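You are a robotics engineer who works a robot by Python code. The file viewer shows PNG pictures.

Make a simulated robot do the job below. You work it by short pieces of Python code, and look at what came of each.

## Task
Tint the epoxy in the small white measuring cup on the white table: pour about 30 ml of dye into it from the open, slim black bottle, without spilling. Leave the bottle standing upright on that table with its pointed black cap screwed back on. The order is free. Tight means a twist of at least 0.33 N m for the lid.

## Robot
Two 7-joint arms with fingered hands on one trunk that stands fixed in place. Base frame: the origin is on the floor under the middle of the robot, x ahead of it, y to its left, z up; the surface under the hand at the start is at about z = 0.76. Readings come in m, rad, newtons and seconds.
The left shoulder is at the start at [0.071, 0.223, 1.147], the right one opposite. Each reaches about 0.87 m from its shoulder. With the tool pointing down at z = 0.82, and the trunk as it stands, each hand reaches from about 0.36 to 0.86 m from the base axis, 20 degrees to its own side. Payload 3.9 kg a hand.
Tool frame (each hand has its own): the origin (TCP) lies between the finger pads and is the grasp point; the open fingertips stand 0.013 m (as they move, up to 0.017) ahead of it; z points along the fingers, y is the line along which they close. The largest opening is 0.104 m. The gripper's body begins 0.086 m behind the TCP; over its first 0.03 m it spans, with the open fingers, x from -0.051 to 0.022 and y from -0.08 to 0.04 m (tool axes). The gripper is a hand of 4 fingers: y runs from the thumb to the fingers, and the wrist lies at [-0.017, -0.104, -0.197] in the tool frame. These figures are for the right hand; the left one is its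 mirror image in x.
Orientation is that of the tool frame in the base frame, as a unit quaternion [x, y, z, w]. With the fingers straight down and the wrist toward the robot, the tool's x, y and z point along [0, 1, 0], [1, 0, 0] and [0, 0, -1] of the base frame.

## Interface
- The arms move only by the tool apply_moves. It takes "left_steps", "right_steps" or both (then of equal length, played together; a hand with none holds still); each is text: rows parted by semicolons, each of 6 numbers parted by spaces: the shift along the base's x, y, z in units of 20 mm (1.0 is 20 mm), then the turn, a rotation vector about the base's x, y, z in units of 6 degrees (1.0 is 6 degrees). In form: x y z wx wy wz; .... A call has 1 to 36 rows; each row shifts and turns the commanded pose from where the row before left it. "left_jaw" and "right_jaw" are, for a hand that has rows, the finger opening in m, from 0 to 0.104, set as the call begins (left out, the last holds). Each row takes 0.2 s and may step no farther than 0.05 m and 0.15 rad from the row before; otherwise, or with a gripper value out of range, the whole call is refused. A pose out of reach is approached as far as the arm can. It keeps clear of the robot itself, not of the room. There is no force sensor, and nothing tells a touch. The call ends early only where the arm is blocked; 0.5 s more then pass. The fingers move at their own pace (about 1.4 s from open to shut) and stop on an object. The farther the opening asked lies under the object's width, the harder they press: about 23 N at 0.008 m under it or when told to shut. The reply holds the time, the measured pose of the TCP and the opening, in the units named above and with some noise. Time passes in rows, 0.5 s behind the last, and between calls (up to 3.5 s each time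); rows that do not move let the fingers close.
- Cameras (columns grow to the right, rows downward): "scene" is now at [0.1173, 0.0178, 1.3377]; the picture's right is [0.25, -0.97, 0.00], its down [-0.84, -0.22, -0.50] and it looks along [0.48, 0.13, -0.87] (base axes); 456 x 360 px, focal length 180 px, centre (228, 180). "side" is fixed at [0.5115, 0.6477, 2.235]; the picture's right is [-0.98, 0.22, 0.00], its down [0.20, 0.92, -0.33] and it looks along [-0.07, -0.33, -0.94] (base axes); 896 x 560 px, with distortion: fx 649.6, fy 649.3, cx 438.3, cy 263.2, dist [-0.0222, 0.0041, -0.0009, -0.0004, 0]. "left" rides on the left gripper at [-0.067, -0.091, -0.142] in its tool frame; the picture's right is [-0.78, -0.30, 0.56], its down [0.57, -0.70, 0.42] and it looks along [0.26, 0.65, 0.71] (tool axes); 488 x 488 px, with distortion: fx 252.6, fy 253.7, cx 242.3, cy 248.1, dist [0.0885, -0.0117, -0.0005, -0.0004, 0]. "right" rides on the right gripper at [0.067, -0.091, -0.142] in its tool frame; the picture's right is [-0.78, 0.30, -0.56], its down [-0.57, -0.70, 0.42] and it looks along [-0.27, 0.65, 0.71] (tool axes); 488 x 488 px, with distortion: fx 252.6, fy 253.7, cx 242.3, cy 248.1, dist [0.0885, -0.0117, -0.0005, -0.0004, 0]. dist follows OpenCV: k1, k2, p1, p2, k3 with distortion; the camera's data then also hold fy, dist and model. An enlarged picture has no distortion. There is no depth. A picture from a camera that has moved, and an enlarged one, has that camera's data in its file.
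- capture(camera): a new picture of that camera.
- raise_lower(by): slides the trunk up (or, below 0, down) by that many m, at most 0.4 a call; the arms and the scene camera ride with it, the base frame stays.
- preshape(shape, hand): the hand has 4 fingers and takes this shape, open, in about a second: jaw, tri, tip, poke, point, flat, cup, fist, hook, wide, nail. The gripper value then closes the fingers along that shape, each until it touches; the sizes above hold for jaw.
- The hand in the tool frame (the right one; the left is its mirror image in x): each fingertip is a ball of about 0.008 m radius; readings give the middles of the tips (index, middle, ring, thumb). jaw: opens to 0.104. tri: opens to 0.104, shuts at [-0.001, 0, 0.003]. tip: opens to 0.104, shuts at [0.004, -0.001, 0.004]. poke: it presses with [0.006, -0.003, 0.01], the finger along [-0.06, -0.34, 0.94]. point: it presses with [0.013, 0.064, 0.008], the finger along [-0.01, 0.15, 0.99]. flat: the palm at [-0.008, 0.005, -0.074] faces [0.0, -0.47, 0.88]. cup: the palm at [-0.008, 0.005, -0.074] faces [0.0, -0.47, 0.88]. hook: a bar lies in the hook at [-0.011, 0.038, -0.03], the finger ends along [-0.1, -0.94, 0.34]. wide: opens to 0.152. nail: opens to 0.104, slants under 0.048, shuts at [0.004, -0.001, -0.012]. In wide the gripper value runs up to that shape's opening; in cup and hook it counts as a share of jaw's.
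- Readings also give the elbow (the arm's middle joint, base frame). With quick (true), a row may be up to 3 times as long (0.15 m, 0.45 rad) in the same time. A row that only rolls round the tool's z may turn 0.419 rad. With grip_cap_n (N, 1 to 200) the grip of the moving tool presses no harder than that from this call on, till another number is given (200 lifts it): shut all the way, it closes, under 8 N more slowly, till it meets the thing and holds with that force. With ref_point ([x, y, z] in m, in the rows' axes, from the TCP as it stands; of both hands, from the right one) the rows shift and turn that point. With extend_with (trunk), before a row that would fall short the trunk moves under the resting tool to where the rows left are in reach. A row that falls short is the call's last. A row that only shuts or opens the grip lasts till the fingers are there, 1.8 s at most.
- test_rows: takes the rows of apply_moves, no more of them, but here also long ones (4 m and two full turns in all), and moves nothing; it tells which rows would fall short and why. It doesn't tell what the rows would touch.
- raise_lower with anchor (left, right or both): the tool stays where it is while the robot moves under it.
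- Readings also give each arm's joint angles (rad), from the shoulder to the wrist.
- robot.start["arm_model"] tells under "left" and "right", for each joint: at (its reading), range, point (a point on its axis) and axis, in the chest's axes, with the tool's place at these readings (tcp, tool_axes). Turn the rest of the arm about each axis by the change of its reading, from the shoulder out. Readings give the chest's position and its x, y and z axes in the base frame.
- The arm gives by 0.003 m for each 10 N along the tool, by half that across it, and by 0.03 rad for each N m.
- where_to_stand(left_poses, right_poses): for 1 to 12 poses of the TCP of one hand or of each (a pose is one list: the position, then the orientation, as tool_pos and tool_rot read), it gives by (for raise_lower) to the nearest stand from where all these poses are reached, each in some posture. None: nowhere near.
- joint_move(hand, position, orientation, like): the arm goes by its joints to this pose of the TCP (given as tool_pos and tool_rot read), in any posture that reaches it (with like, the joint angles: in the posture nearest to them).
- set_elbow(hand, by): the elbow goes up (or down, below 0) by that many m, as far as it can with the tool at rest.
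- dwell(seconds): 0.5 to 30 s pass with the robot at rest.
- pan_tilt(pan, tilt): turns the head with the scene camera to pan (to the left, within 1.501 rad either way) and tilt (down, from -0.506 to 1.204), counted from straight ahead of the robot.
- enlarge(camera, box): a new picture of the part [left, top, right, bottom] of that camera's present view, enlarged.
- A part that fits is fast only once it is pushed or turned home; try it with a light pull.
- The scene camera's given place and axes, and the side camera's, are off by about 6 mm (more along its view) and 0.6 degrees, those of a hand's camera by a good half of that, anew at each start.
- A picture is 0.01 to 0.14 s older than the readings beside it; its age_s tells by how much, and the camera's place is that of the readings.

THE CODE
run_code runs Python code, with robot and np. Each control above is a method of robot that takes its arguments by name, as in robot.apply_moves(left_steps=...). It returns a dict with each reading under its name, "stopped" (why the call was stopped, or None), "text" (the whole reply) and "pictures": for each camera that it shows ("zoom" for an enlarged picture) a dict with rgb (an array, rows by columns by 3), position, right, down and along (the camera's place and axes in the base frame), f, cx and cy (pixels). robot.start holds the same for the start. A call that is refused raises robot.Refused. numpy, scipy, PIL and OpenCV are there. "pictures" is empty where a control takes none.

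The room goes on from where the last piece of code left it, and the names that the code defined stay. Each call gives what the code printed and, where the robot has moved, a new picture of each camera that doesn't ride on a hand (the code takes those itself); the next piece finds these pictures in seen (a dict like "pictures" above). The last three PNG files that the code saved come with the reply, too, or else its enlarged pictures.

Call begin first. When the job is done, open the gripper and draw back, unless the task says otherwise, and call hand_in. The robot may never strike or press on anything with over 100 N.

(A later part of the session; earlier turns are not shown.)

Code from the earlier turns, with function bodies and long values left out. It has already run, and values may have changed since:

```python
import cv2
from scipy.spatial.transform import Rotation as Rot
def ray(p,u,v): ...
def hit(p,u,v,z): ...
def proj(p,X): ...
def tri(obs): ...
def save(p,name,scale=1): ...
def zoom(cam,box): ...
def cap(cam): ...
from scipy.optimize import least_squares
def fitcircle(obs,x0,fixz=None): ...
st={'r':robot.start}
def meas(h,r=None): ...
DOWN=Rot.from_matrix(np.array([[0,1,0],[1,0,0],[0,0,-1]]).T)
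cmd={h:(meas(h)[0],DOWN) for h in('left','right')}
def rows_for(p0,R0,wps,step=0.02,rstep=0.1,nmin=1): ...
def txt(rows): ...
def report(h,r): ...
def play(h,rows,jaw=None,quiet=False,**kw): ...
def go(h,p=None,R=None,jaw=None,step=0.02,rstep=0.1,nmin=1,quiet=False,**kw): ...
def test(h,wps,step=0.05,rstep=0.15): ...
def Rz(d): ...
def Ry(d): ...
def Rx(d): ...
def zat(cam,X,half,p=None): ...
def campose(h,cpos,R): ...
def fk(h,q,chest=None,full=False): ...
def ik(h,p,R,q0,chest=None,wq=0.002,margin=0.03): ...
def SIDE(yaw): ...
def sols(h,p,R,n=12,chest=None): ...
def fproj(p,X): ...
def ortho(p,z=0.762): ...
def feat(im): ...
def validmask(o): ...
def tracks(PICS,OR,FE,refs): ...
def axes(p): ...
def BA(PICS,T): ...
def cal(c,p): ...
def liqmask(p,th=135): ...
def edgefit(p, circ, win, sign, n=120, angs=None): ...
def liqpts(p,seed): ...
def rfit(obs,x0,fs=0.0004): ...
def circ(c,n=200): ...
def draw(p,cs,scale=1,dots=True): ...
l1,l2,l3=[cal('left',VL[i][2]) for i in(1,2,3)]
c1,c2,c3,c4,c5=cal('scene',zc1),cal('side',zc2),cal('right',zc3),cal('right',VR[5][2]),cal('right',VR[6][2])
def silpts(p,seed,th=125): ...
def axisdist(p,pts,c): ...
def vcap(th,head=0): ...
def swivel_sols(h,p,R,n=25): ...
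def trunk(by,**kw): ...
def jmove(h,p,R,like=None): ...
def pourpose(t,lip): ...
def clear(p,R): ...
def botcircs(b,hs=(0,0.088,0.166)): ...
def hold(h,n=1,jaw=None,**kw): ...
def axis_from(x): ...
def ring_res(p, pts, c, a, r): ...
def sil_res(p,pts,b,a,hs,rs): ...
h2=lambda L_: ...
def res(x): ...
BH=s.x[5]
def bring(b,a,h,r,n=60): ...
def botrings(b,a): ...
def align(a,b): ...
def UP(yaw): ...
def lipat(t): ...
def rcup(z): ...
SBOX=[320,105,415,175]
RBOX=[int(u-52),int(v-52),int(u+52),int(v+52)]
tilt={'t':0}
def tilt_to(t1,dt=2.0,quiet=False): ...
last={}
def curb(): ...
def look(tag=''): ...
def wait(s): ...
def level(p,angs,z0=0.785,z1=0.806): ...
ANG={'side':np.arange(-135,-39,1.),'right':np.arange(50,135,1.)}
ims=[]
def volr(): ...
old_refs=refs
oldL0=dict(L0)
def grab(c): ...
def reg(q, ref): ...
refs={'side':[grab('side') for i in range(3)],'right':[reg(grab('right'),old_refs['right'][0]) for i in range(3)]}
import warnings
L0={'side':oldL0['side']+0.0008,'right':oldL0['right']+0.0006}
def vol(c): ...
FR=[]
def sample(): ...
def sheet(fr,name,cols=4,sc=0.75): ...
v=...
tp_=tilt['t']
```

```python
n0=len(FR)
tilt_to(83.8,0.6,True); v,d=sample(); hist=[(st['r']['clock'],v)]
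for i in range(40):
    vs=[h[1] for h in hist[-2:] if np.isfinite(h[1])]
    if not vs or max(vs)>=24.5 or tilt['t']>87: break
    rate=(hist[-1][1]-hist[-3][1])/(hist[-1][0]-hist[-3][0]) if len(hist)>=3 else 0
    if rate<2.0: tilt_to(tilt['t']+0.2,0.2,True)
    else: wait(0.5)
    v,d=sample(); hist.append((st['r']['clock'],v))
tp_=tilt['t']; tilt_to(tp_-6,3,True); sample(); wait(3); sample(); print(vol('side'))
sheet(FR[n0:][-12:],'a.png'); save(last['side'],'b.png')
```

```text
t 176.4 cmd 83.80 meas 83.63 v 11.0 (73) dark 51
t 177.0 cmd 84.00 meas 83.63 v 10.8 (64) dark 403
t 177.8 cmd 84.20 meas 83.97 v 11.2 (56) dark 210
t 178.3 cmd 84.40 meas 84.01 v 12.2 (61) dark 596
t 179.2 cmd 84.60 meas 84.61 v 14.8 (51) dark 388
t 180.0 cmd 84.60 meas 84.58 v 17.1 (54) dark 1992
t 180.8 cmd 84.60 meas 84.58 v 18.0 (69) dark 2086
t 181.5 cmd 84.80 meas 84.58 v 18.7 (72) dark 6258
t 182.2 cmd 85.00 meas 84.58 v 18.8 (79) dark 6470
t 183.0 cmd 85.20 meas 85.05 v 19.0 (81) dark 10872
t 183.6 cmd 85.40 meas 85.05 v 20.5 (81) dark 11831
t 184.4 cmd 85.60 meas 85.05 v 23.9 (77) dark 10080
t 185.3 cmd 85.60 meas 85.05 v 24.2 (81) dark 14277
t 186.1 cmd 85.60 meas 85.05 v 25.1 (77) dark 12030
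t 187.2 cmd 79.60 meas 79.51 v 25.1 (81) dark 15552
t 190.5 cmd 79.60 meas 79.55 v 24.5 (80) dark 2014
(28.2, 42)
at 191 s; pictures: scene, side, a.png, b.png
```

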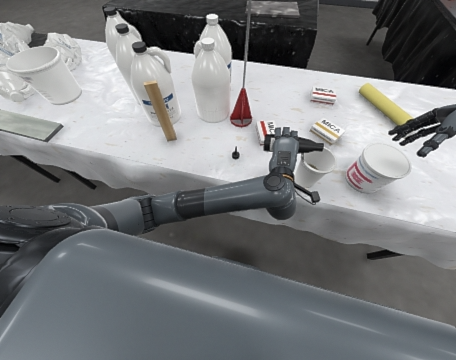

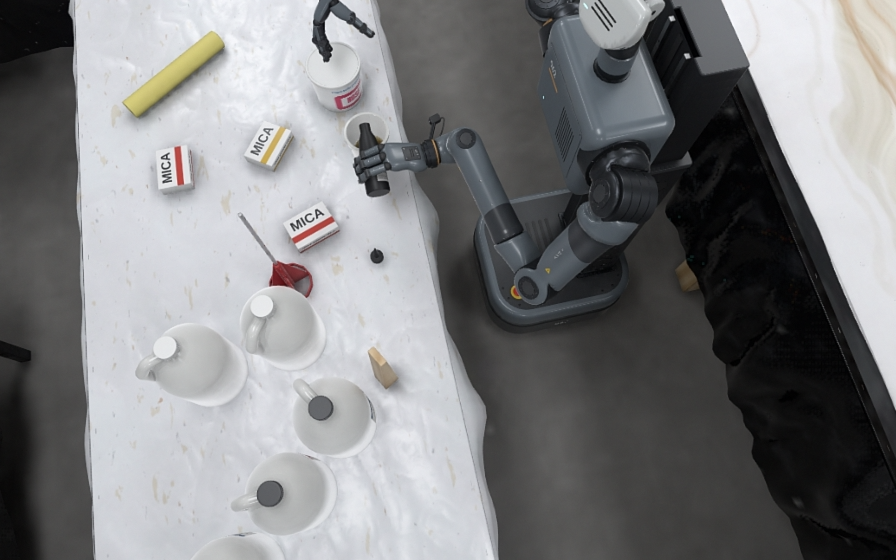

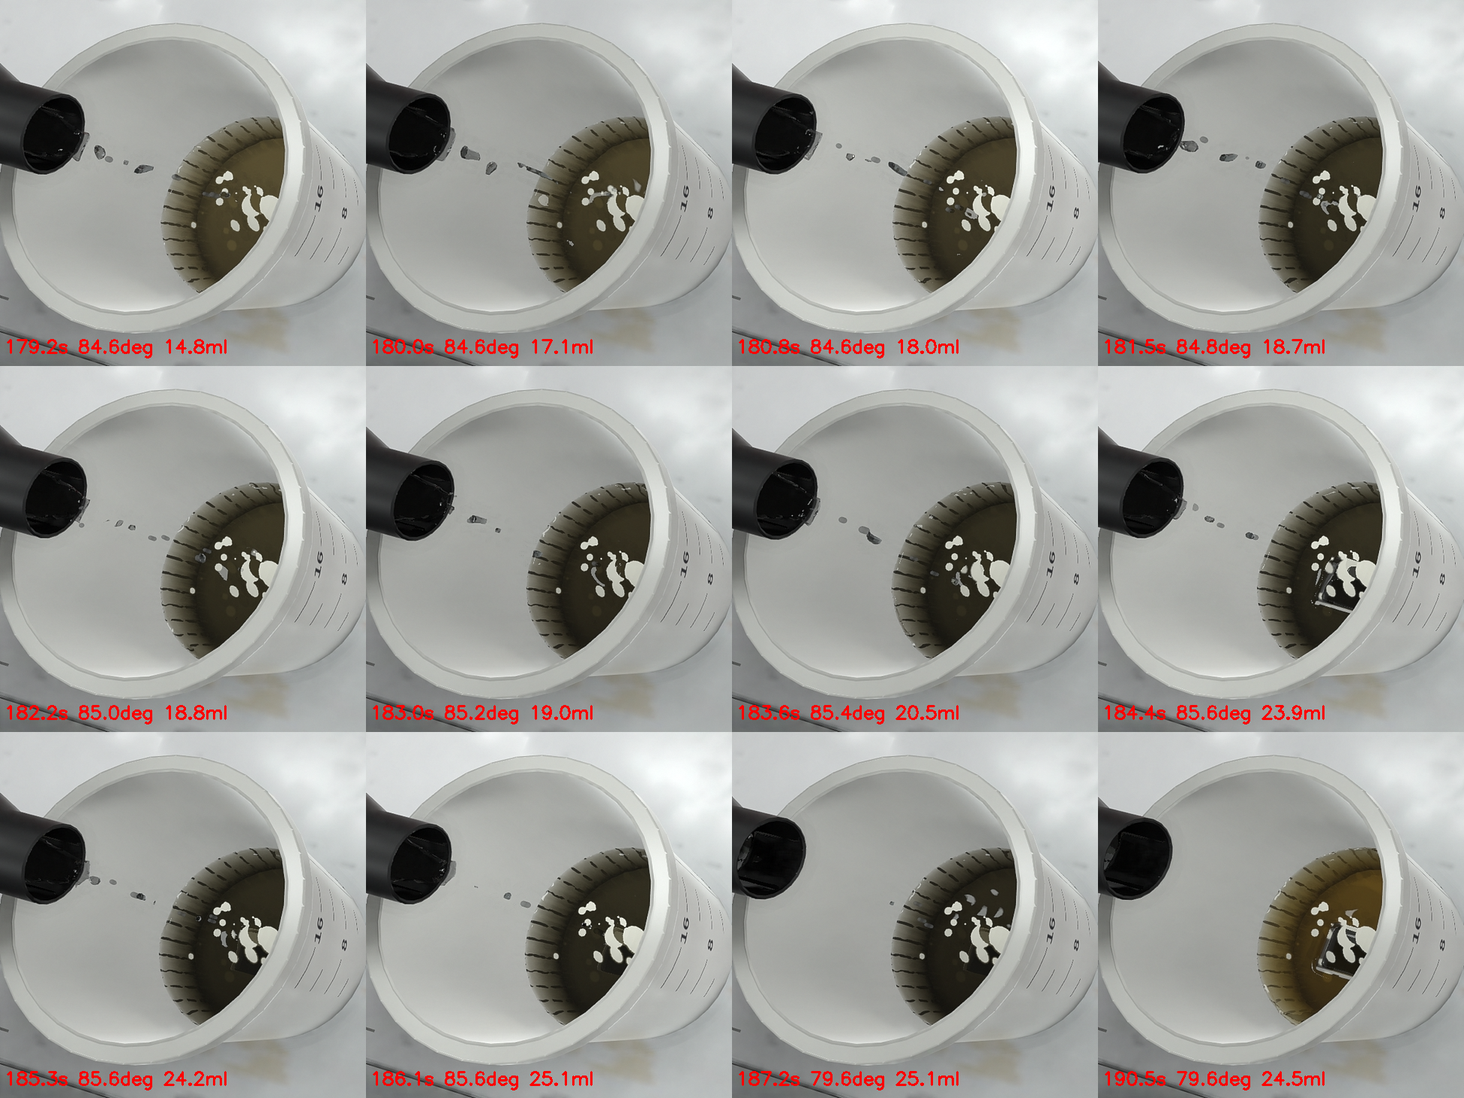

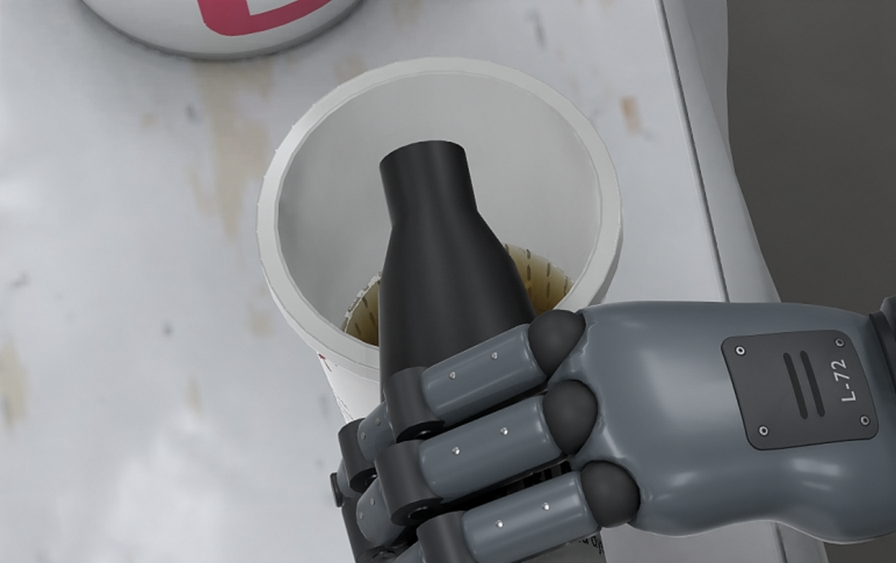

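```python
tilt_to(60,2.5); tilt_to(0,3); wait(2)
for c in ('side','right'):
    print(c,vol(c),vol(c)); d=level(last[c],ANG[c])-L0[c]; print(np.round(d*1000,1))
save(last['side'],'a.png'); save(last['right'],'b.png',2); save(zoom('right',[0,170,260,430]),'c.png',2)
```

```text
left t 192.4 pos [ 0.5327 -0.059   0.9195] err mm [-1.6  2.8  2. ] rot err deg [-0.04  0.01  0.08] w 0.0311 q [0.353, 0.316, -0.925, 2.122, 2.271, 1.335, -1.59] stop None
left t 196.8 pos [ 0.5358 -0.0058  0.9303] err mm [-1.2  2.4  1.5] rot err deg [-0.49 -0.05  0.18] w 0.031 q [0.037, 0.374, -0.66, 2.236, 2.428, 0.955, -0.71] stop None
side (29.8, 90) (29.8, 91)
[ 5.6  5.9  5.9  5.7  4.8  4.9  5.4  5.7  5.9  5.4  5.3  5.7  6.   5.9
  5.6  5.4  5.4  5.3  5.3  5.4  5.3  5.2  nan  nan  5.5  nan  5.2  6.
  5.9  5.6  5.5  8.5  7.9  7.6  7.7  nan  5.4  5.9  5.9  5.9  5.4  5.6
  5.9  5.9  5.6  5.3  5.4  5.1  5.7  5.6  5.4  5.4  6.   5.8  5.7  5.3
  5.4  5.6  5.8  5.8  5.7  5.5  5.6  6.   5.9  5.7  5.5  5.3  5.7  5.7
  5.6  5.8  5.7  6.   6.1  6.1  6.2  2.6  2.9  3.1  3.1  3.1  3.6  3.5
  nan  5.   5.2  2.5  2.7  3.  12.4  4.7  5.1  5.3  5.4  4.7]
right (25.1, 80) (25.2, 80)
[5.  4.9 4.4 4.7 4.8 4.9 5.2 5.1 5.  4.6 4.7 5.2 4.1 3.6 4.6 4.5 4.7 4.1
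 3.8 4.5 4.2 5.1 5.1 4.5 3.7 4.  4.1 5.1 4.8 4.5 4.3 4.7 4.7 4.3 4.4 4.8
 4.8 5.  4.6 4.6 4.4 4.5 4.6 4.3 4.4 4.4 4.7 4.8 4.7 4.7 4.5 4.5 4.7 4.5
 4.5 nan 5.1 5.1 4.9 4.5 4.6 5.2 5.2 4.5 5.5 5.3 5.3 5.3 nan 5.  4.8 5.4
 5.4 4.9 4.7 5.3 5.7 5.2 4.8 4.7 nan nan 5.1 1.9 nan]
at 199 s; pictures: scene, side, a.png, b.png, c.png
```

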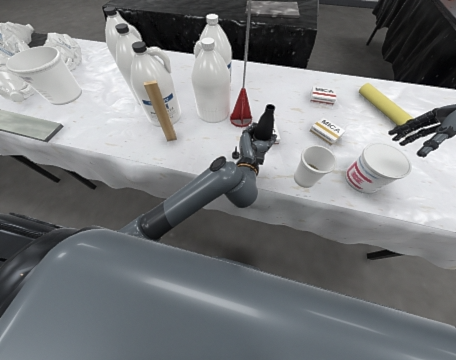

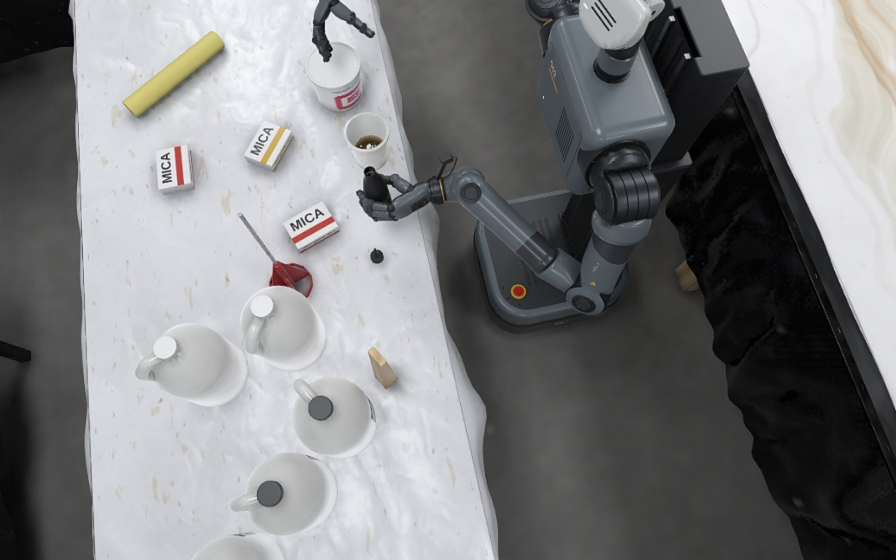

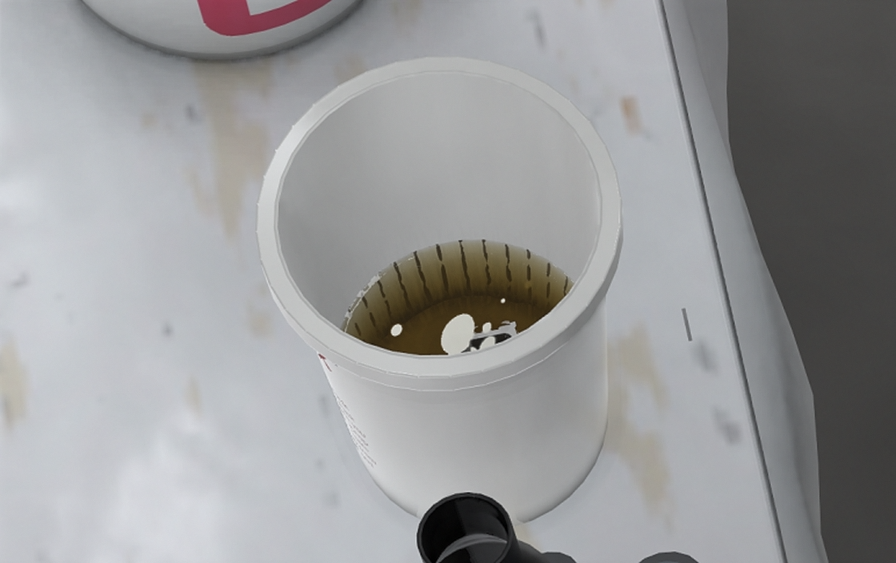

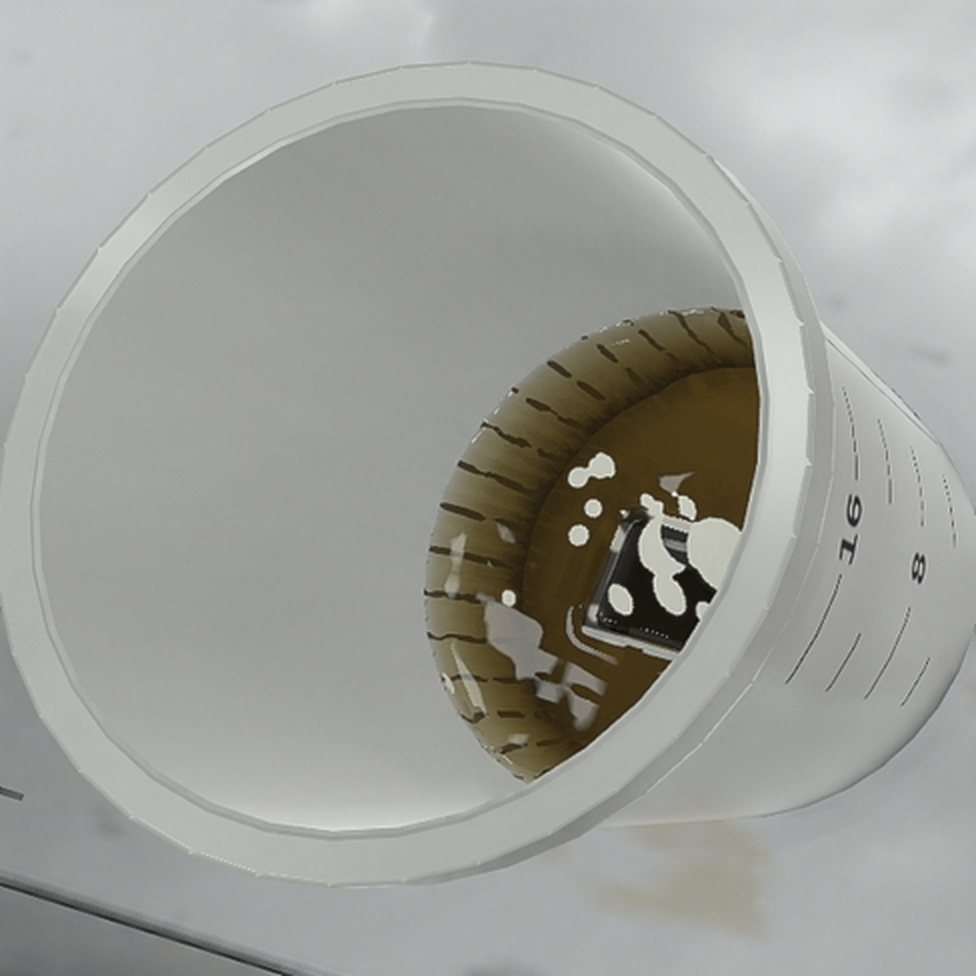

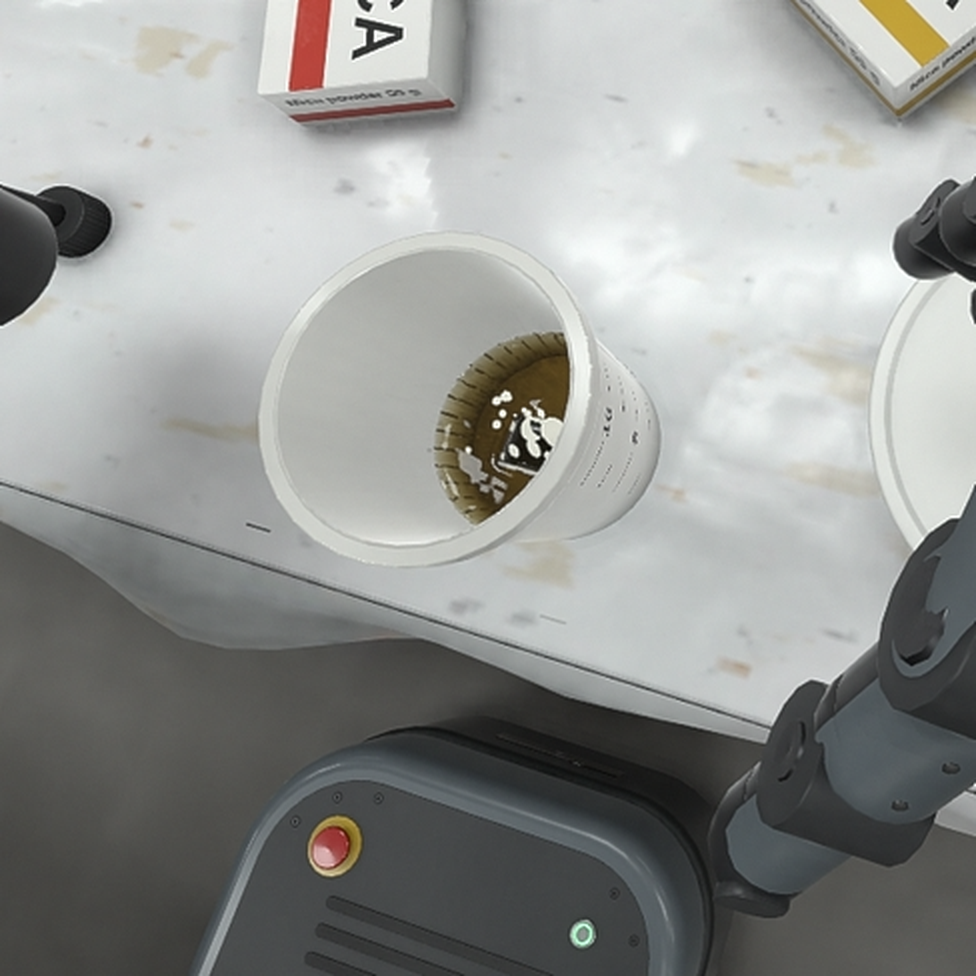

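```python
b,a=curb(); Mh=b+a*BH; print(Mh)
Rw=Rz(-30)*Ry(18)*Rx(3)*DOWN
offs=[(0,-0.07),(-0.07,0),(0,0.07),(0.07,0)]
wp=[(campose('right',(Mh[0]+dx,Mh[1]+dy,Mh[2]+0.30),Rw),Rw) for dx,dy in offs]; print([w[0] for w in wp])
up=(np.array([0.50,-0.30,1.17]),Rw)
t=test('right',[up]+wp)
BV=[]
if 'every row' in t['text']:
    go('right',*up)
    for p,R in wp:
        go('right',p,R); wait(0.5); pp=cap('right'); BV.append(cal('right',zat('right',Mh,41,pp)))
    save(np.hstack([255*(np.asarray(z['rgb'])[144:344,144:344]/255.)**0.5 for z in BV]),'a.png',2)
    save(np.hstack([255*(np.asarray(l2['rgb'])[89:289,198:398]/255.)**0.5,255*(np.asarray(l3['rgb'])[112:312,132:332]/255.)**0.5]),'b.png',3)
```

```text
[0.5206 0.014  1.0304]
[array([ 0.5269, -0.1283,  1.1641]), array([ 0.4569, -0.0583,  1.1641]), array([0.5269, 0.0117, 1.1641]), array([ 0.5969, -0.0583,  1.1641])]
every row is in reach
right fingertips at the last pose, as now bent (base frame): [[0.654, -0.077, 1.143], [0.642, -0.097, 1.141], [0.631, -0.118, 1.144], [0.55, -0.031, 1.181]]
right t 201.1 pos [ 0.5036 -0.3009  1.1683] err mm [ 3.6 -0.9 -1.7] rot err deg [ 0.27 -0.1   0.05] w 0.1038 q [1.581, 1.627, -1.073, 1.641, -1.471, 1.728, -2.203] stop None
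right t 203.5 pos [ 0.5303 -0.1309  1.162 ] err mm [ 3.4 -2.6 -2.1] rot err deg [-0.14 -0.05  0.01] w 0.1038 q [1.733, 1.175, -1.129, 1.564, -1.548, 1.798, -1.836] stop None
right t 205.4 pos [ 0.4608 -0.0591  1.1626] err mm [ 3.9 -0.8 -1.5] rot err deg [-0.09 -0.15 -0.01] w 0.1038 q [1.843, 1.103, -1.168, 1.74, -1.442, 1.815, -1.555] stop None
right t 207.4 pos [0.5286 0.0091 1.1635] err mm [ 1.7 -2.6 -0.6] rot err deg [-0.14 -0.05  0.01] w 0.1038 q [1.899, 0.792, -1.234, 1.353, -1.529, 1.789, -1.642] stop None
right t 209.3 pos [ 0.5998 -0.0598  1.1623] err mm [ 2.9 -1.5 -1.8] rot err deg [-0.04 -0.01  0.1 ] w 0.1038 q [1.85, 0.852, -1.258, 1.171, -1.583, 1.738, -1.897] stop None
at 210 s; pictures: scene, side, a.png, b.png
```

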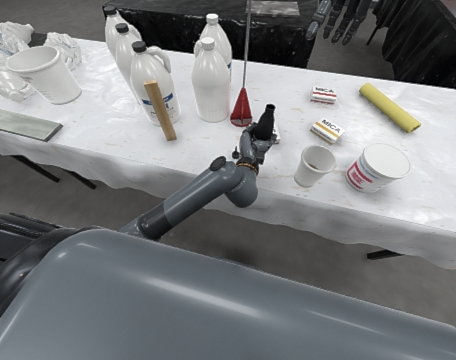

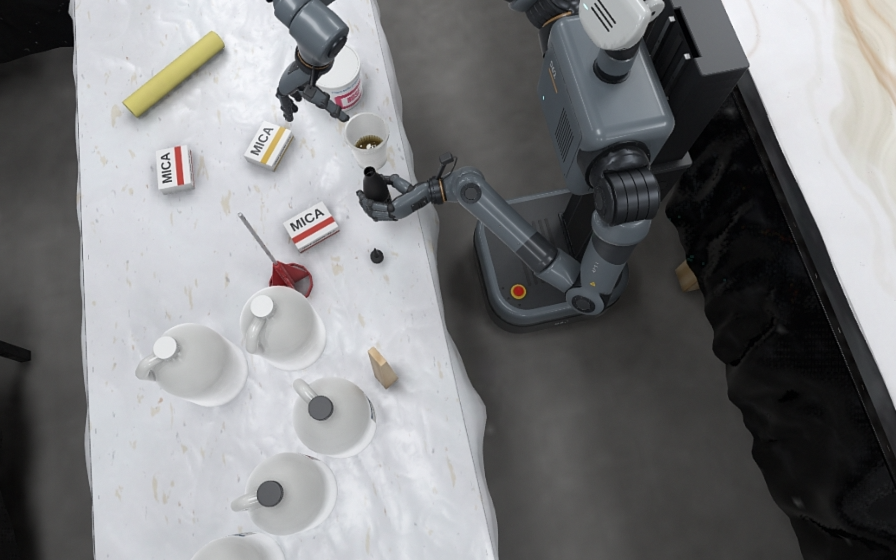

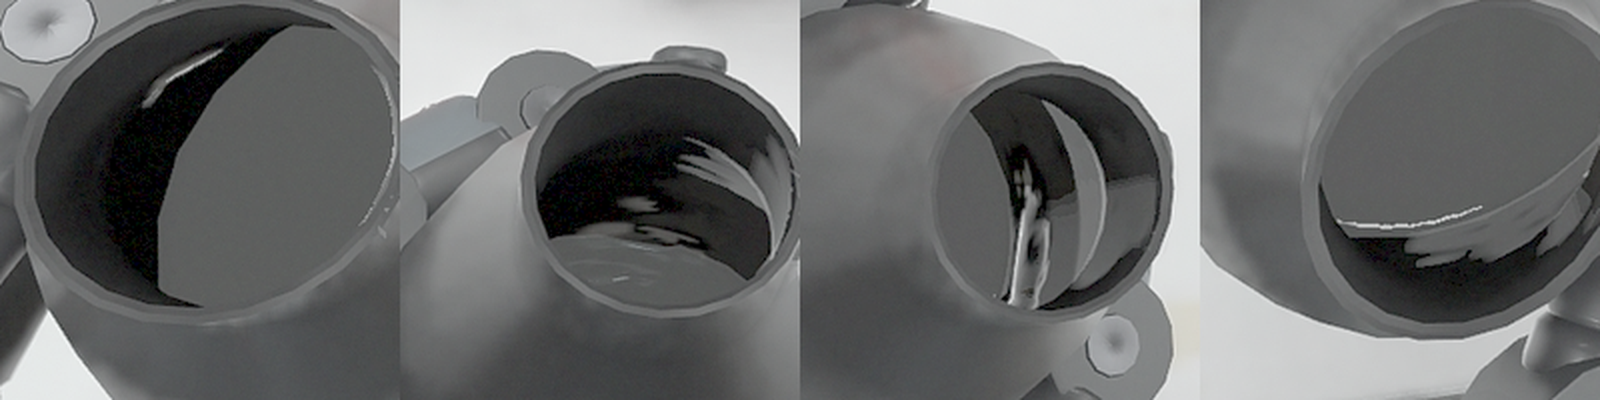

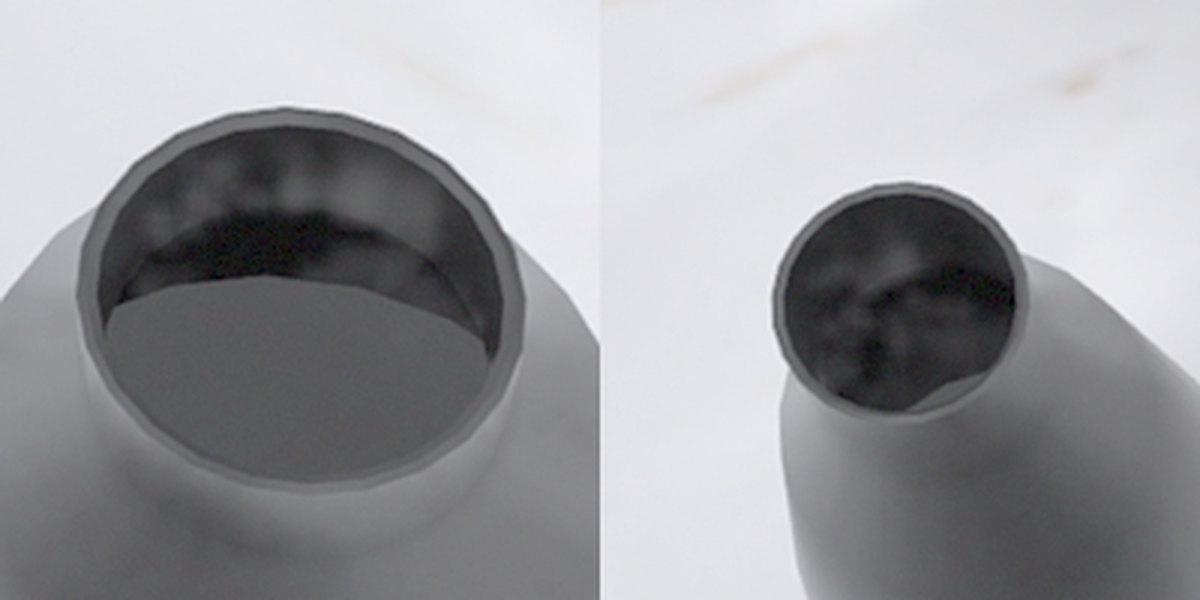

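```python
def T1(pts,k): return [((x-400*k)/2+144,y/2+144) for x,y in pts]
rimsA=[T1([(16,190),(60,72),(150,12),(240,-2),(385,50),(380,215),(300,290),(190,323),(70,290)],0),
       T1([(522,180),(560,100),(655,63),(770,115),(802,205),(770,278),(675,318),(570,282)],1),
       T1([(926,190),(960,103),(1050,62),(1140,105),(1172,190),(1135,282),(1045,319),(962,280)],2),
       T1([(1301,200),(1345,85),(1420,20),(1500,-1),(1590,45),(1560,283),(1430,338),(1335,295)],3)]
edgesA=[T1([(158,270),(160,215),(178,153),(215,95),(265,43)],0),T1([(565,235),(620,236),(680,248),(735,268)],1),
        T1([(985,128),(1003,165),(1011,210),(1009,265)],2),T1([(1360,238),(1430,237),(1500,218),(1565,180)],3)]
mc,e=rfit(list(zip(BV,rimsA)),[Mh[0],Mh[1],Mh[2],0.0124]); print('mouth',mc,e)
def depth(p,rim,edge,zm,rin):
    c,_=fitcircle([(p,rim)],[*hit(p,*np.mean(rim,0),zm)[:2],zm,0.0124],fixz=zm); out=[]
    for u,v in edge:
        zz=np.arange(zm-0.03,zm-0.16,-0.0001); o,d=ray(p,u,v); P=o+np.outer((zz-o[2])/d[2],d)
        k=np.argmax(np.linalg.norm(P[:,:2]-c[:2],axis=1)>rin); out.append(zm-zz[k])
    return np.mean(out),np.std(out),c[3],np.degrees(np.arccos(-d[2]))
T2=lambda pts:[(x/3+198,y/3+89) for x,y in pts]; T3=lambda pts:[((x-600)/3+132,y/3+112) for x,y in pts]
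for rin in (0.025,0.0257,0.0265):
    A_=[depth(p,r_,e_,mc[2],rin) for p,r_,e_ in zip(BV,rimsA,edgesA)]
    B2=depth(l2,T2([(77,290),(130,172),(285,107),(455,175),(526,310),(470,435),(315,494),(145,420)]),T2([(140,297),(200,282),(265,275),(350,286),(440,319)]),0.9259,rin)
    B3=depth(l3,T3([(772,302),(810,217),(902,181),(995,218),(1029,302),(990,390),(900,423),(808,385)]),T3([(920,400),(948,383),(978,374)]),0.9259,rin)
    dA=np.mean([x[0] for x in A_]); print(rin,'after',np.round(A_,4).tolist(),'\n before',np.round(B2,4),np.round(B3,4),'\n ml',[(dA-b_[0])*np.pi*rin**2*1e6 for b_ in(B2,B3)])
```

```text
mouth [0.5219 0.0114 1.0274 0.0122] 0.0003499075628286309
0.025 after [[0.097, 0.0083, 0.0122, 12.5418], [0.1329, 0.005, 0.0121, 12.2404], [0.1273, 0.0064, 0.0122, 12.9772], [0.0845, 0.0035, 0.0122, 13.2192]] 
 before [ 0.0909  0.0005  0.0123 14.4071] [ 0.0912  0.0004  0.0124 20.8377] 
 ml [np.float64(38.329884743051856), np.float64(37.88482578379335)]
0.0257 after [[0.1001, 0.0084, 0.0122, 12.5418], [0.1362, 0.005, 0.0121, 12.2404], [0.1305, 0.0064, 0.0122, 12.9772], [0.0875, 0.0035, 0.0122, 13.2192]] 
 before [ 0.0937  0.0005  0.0123 14.4071] [ 0.0931  0.0004  0.0124 20.8377] 
 ml [np.float64(41.22228065176173), np.float64(42.57794113251766)]
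0.0265 after [[0.1037, 0.0085, 0.0122, 12.5418], [0.1399, 0.005, 0.0121, 12.2404], [0.1341, 0.0065, 0.0122, 12.9772], [0.091, 0.0036, 0.0122, 13.2192]] 
 before [ 0.0969  0.0006  0.0123 14.4071] [ 0.0952  0.0004  0.0124 20.8377] 
 ml [np.float64(44.70554970222309), np.float64(48.52960099992728)]
at 210 s; pictures: none, as the robot has not moved
```

```python
for rin in (0.0245,0.025,0.0257,0.0265):
    O_=[];D_=[]
    for p,r_,e_ in zip(BV,rimsA,edgesA):
        c,_=fitcircle([(p,r_)],mc,fixz=mc[2])
        for u,v in e_:
            o,d=ray(p,u,v); O_.append(o-np.r_[c[:2],mc[2]]); D_.append(d)
    O_=np.array(O_);D_=np.array(D_)
    f=lambda x: np.linalg.norm((O_+D_*((-x[2]-O_[:,2])/D_[:,2])[:,None])[:,:2]-x[:2],axis=1)-rin
    s=least_squares(f,[0,0,0.1]); 
    B2=depth(l2,T2([(77,290),(130,172),(285,107),(455,175),(526,310),(470,435),(315,494),(145,420)]),T2([(140,297),(200,282),(265,275),(350,286),(440,319)]),0.9259,rin)
    print(rin,s.x,np.round(s.fun*1000,1),'before',B2[0],'ml',(s.x[2]-B2[0])*np.pi*rin**2*1e6)
print('model axis',a)
```

```text
0.0245 [-0.0057  0.0035  0.1049] [-0.2 -0.2 -0.1 -0.1  0.3  0.4 -0.1 -0.1  0.6 -0.  -0.1 -0.5 -0.6 -0.2
  0.   0.4  0.7] before 0.08895999999999353 ml 30.109194121392928
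0.025 [-0.0058  0.0035  0.1072] [-0.2 -0.2 -0.1 -0.1  0.2  0.4 -0.1 -0.1  0.6 -0.  -0.1 -0.5 -0.6 -0.2
  0.1  0.4  0.7] before 0.09093999999999332 ml 31.87741434900913
0.0257 [-0.0058  0.0035  0.1103] [-0.2 -0.2 -0.1 -0.1  0.1  0.5 -0.  -0.1  0.6 -0.1 -0.1 -0.5 -0.6 -0.2
  0.1  0.4  0.6] before 0.093719999999993 ml 34.442438333496085
0.0265 [-0.0059  0.0036  0.1139] [-0.2 -0.2 -0.  -0.2 -0.1  0.5  0.  -0.1  0.6 -0.1 -0.1 -0.4 -0.5 -0.2
  0.1  0.4  0.5] before 0.09689999999999266 ml 37.51978611849385
model axis [-0.003   0.0065  1.    ]
at 210 s; pictures: none, as the robot has not moved
```

```python
pm,Rm_=meas('left'); a_w=np.array([0.054,-0.033,1]); a_w/=np.linalg.norm(a_w); BH=0.166
b_w=mc[:3]-a_w*BH; bb_t=Rm_.inv().apply(b_w-pm); ax_t=Rm_.inv().apply(a_w); print(bb_t,ax_t)
go('left',[0.49,0.17,0.93],UP(-35),step=0.012,rstep=0.03); go('left',[0.475,0.31,0.92],UP(-22),step=0.012,rstep=0.03)
r=robot.preshape(shape='tri',hand='right'); st['r']=r
CP=np.array([0.5486,0.0992]); CY=20; Rc=Rz(CY)*DOWN
t=test('right',[(np.r_[CP,1.0],Rc),(np.r_[CP,0.775],Rc)])
if 'every row' in t['text']:
    go('right',[0.55,0.0,1.1],Rz(0)*DOWN); r=go('right',np.r_[CP,0.93],Rc,jaw=0.05); print(r['right_fingertips'])
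    save(cap('right'),'a.png',2)
```

```text
[ 0.072   0.0042 -0.0227] [-0.9974 -0.0121 -0.0712]
left t 213.4 pos [0.4887 0.1709 0.9313] err mm [-1.3  0.9  1.3] rot err deg [-0.17 -0.26 -0.1 ] w 0.0309 q [-0.377, 0.777, -0.288, 2.489, 2.478, 0.74, -0.401] stop None
left t 216.3 pos [0.4751 0.3123 0.9224] err mm [0.1 2.3 2.4] rot err deg [-0.41 -0.34  0.08] w 0.0303 q [-0.63, 0.808, 0.012, 2.461, 2.44, 0.696, -0.197] stop None
every row is in reach
right fingertips at the last pose, as now bent (base frame): [[0.603, 0.129, 0.771], [0.612, 0.108, 0.77], [0.555, 0.067, 0.824], [0.495, 0.077, 0.773]]
right t 219.1 pos [ 0.5537 -0.0009  1.0983] err mm [ 3.7 -0.9 -1.7] rot err deg [-0.   -0.32  0.32] w 0.1038 q [1.78, 0.937, -1.264, 1.682, -1.801, 1.428, -1.988] stop None
right t 221.7 pos [0.5508 0.0976 0.9289] err mm [ 2.2 -1.6 -1.1] rot err deg [-0.09  0.07  0.2 ] w 0.0498 q [1.58, 0.634, -1.405, 1.576, -2.025, 1.084, -2.075] stop None
[[0.0091, 0.0325, 0.0038], [-0.0112, 0.033, 0.0038], [-0.0305, -0.0067, -0.0538], [0.0007, -0.0341, 0.0032]]
at 222 s; pictures: scene, side, a.png
```

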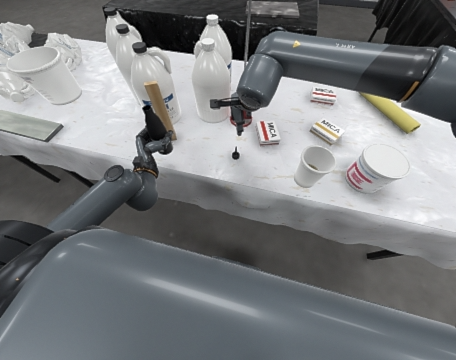

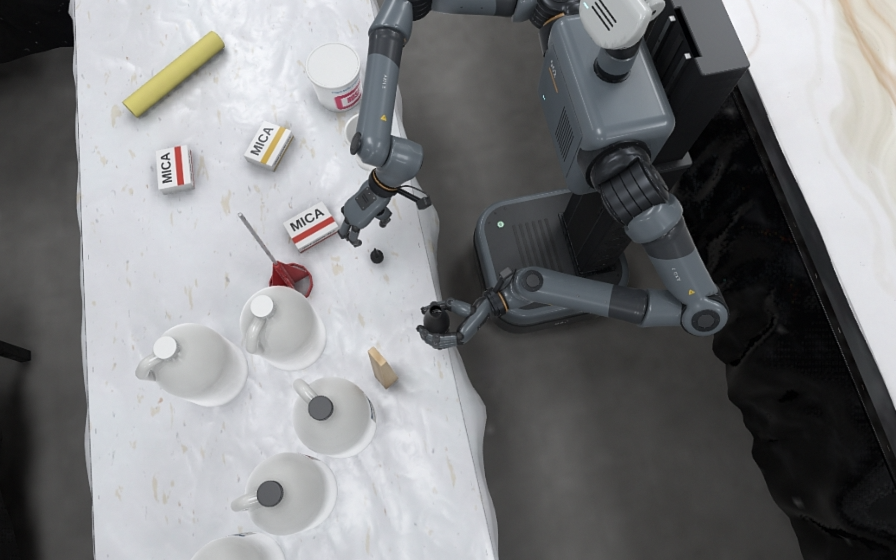

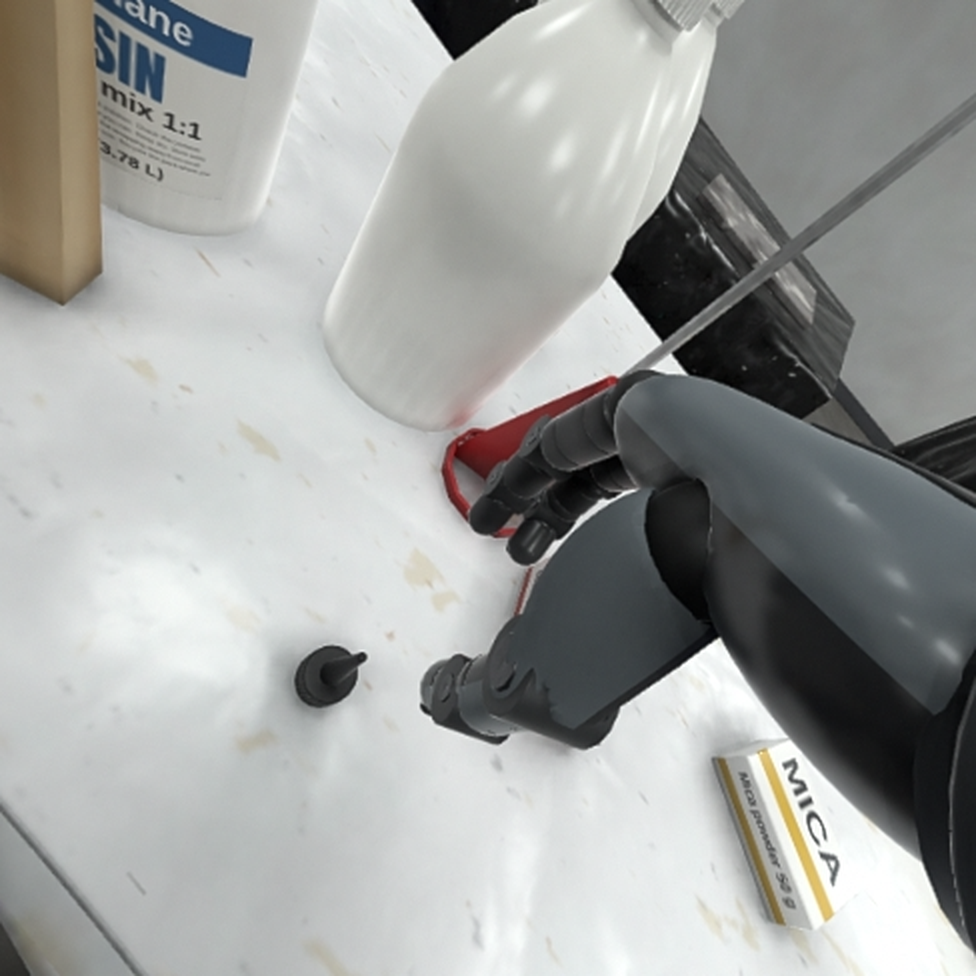

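```python
def mavg(h,n=3):
    P=[];Q=[]
    for i in range(n):
        wait(0.5); p,R=meas(h); P.append(p); Q.append(R.as_quat())
    return np.mean(P,0),Rot.from_quat(Q).mean()
def servo(h,p,it=2,tol=0.0006):
    for i in range(it):
        pm,Rm=mavg(h,2); e=np.array(p)-pm
        if np.linalg.norm(e)<tol: break
        go(h,cmd[h][0]+e,quiet=True)
    pm,Rm=mavg(h,2); print(h,'at',pm,'off mm',np.round((pm-p)*1000,1)); return pm,Rm
capoff=np.array([-0.001,0.0005,0])
tg=np.r_[CP,0]-Rc.apply(capoff)
go('right',tg+[0,0,0.83],step=0.012); servo('right',tg+[0,0,0.83])
def caprings(b,a=np.array([0,0,1.])): return [bring(b,a,0,.015),bring(b,a,.015,.015),bring(b,a,.06,.0022,20)]
zr=cal('right',zat('right',np.r_[CP,0.80],60)); save(draw(zr,caprings(np.r_[CP,0.76]),2),'a.png')
zc=cal('scene',zat('scene',np.r_[CP,0.81],30)); save(draw(zc,caprings(np.r_[CP,0.76]),2),'b.png')
```

```text
right t 223.9 pos [0.5511 0.0992 0.8296] err mm [ 3.3 -0.8 -0.4] rot err deg [ 0.09 -0.07  0.2 ] w 0.0498 q [1.456, 0.536, -1.51, 1.497, -2.197, 0.963, -1.983] stop None
right at [0.5476 0.1004 0.8309] off mm [-0.2  0.4  0.9]
at 228 s; pictures: scene, side, a.png, b.png
```

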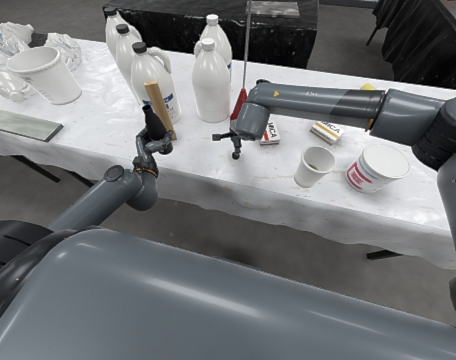

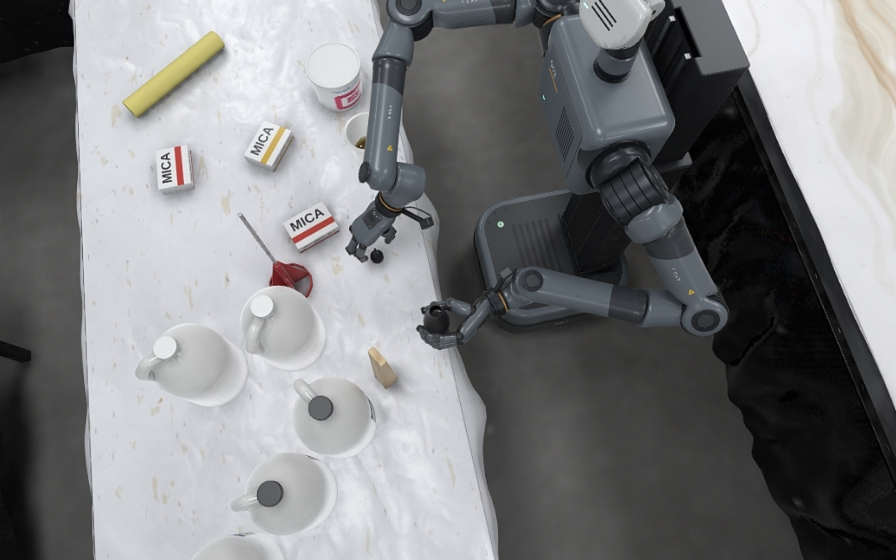

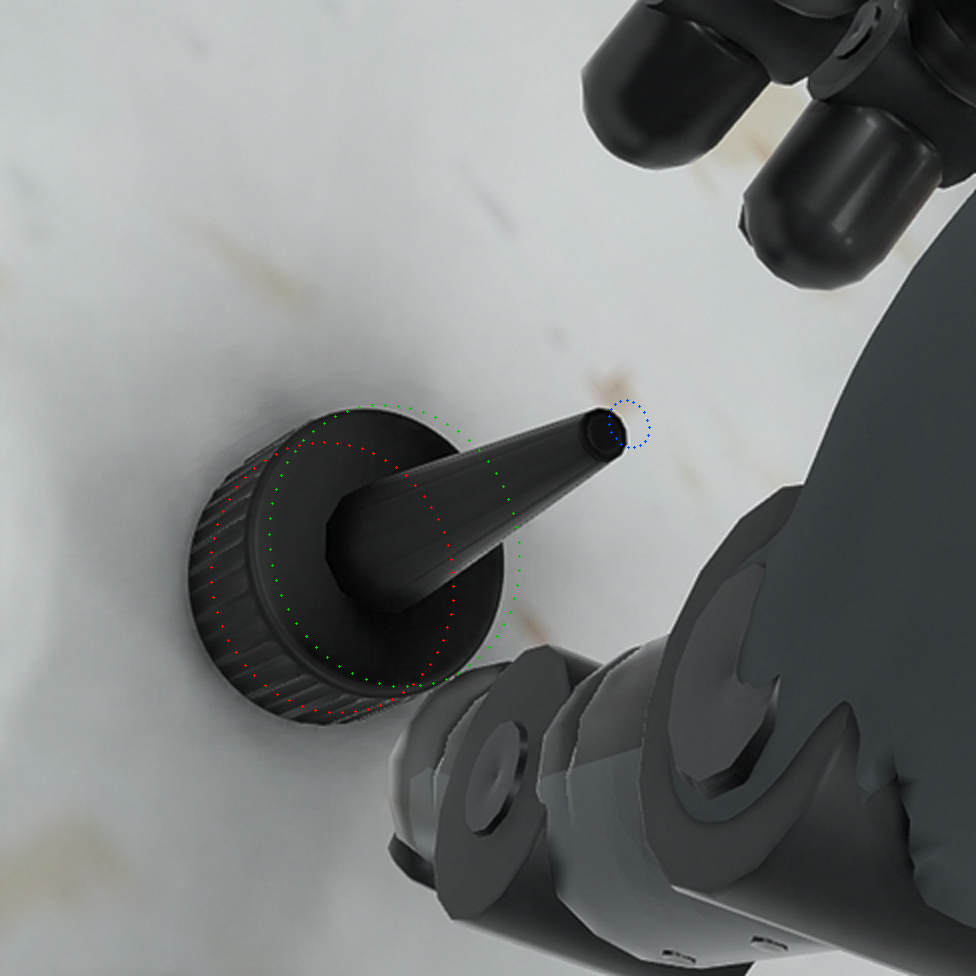

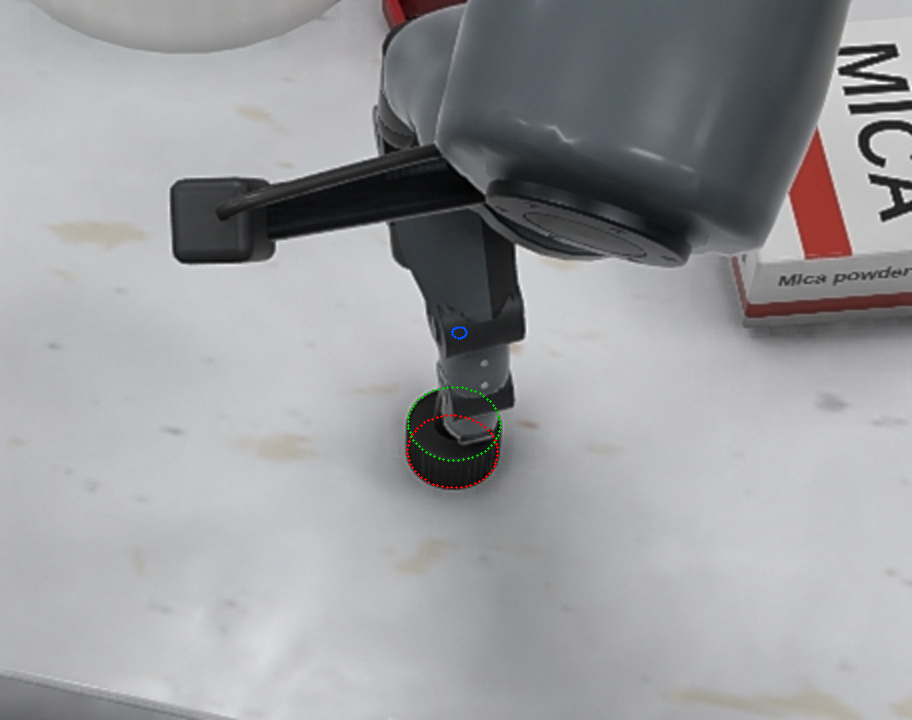

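```python
pm,Rm=meas('right'); ft=np.array(st['r']['right_fingertips']); FT=pm+Rm.apply(ft); print(ft)
im=draw(zr,[],2)
for X in FT[[0,1,3]]:
    u,v=proj(zr,X)[0]; dist=(X-zr['position'])@zr['along']; cv2.circle(im,(int(2*u),int(2*v)),int(2*0.008*zr['f']/dist),(255,0,0),1)
save(im,'a.png')
for z in (0.82,0.818,0.816): print(z,hit(zr,603/2,435/2,z),hit(zr,379/2,551/2,z-0.045))
print(tri([(zr,603/2,435/2),(c1,470/2,260/2),(c2,427,233),(c3,557/2,427/2),(c4,732-488,188),(c5,1248-976,164)]))
```

```text
[[ 0.0091  0.0325  0.0038]
 [-0.0112  0.033   0.0038]
 [-0.0305 -0.0067 -0.0538]
 [ 0.0007 -0.0341  0.0032]]
0.82 [0.5456 0.1003 0.82  ] [0.5461 0.1001 0.775 ]
0.818 [0.547  0.0999 0.818 ] [0.5472 0.0997 0.773 ]
0.816 [0.5484 0.0995 0.816 ] [0.5483 0.0994 0.771 ]
(array([0.5487, 0.0992, 0.8184]), [0.001668070705904555, 0.00046930749918418414, 0.00035530441780298906, 0.0010996295005038634, 0.0006871264661437208, 0.0014999894714544922])
at 228 s; pictures: a.png
```

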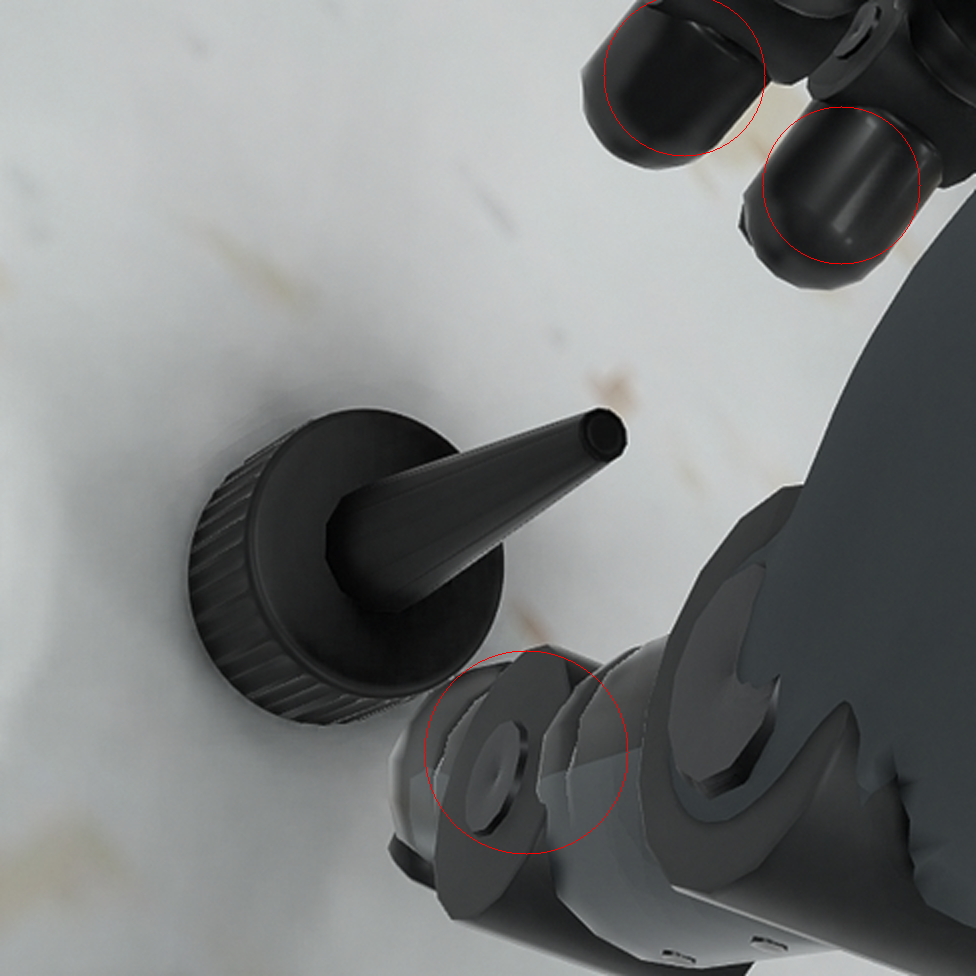

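```python
go('right',cmd['right'][0]+[0,0,0.778-0.8309],step=0.006); servo('right',tg+[0,0,0.776])
r=hold('right',2,jaw=0.036); print(r['right_fingertips'])
RB2=[185,235,295,345]
zr=cal('right',zoom('right',RB2)); save(zr,'a.png',2)
zs=cal('side',zoom('side',[325,220,430,290])); save(zs,'b.png')
```

```text
right t 230.4 pos [0.5479 0.1009 0.7786] err mm [ 3.  -0.8 -1.1] rot err deg [ 0.09 -0.07  0.2 ] w 0.0498 q [1.391, 0.469, -1.557, 1.429, -2.283, 0.909, -1.936] stop None
right at [0.548  0.1001 0.7742] off mm [ 0.2  0.1 -1.9]
right t 235.7 pos [0.548  0.1001 0.7742] err mm [ 3.1 -0.1 -1.8] rot err deg [ 0.09 -0.07  0.2 ] w 0.0372 q [1.386, 0.468, -1.562, 1.426, -2.292, 0.904, -1.932] stop None
[[0.0099, 0.0259, 0.0038], [-0.0112, 0.0263, 0.003], [-0.0305, -0.0067, -0.0538], [-0.0005, -0.0252, 0.0015]]
at 236 s; pictures: scene, side, a.png, b.png
```

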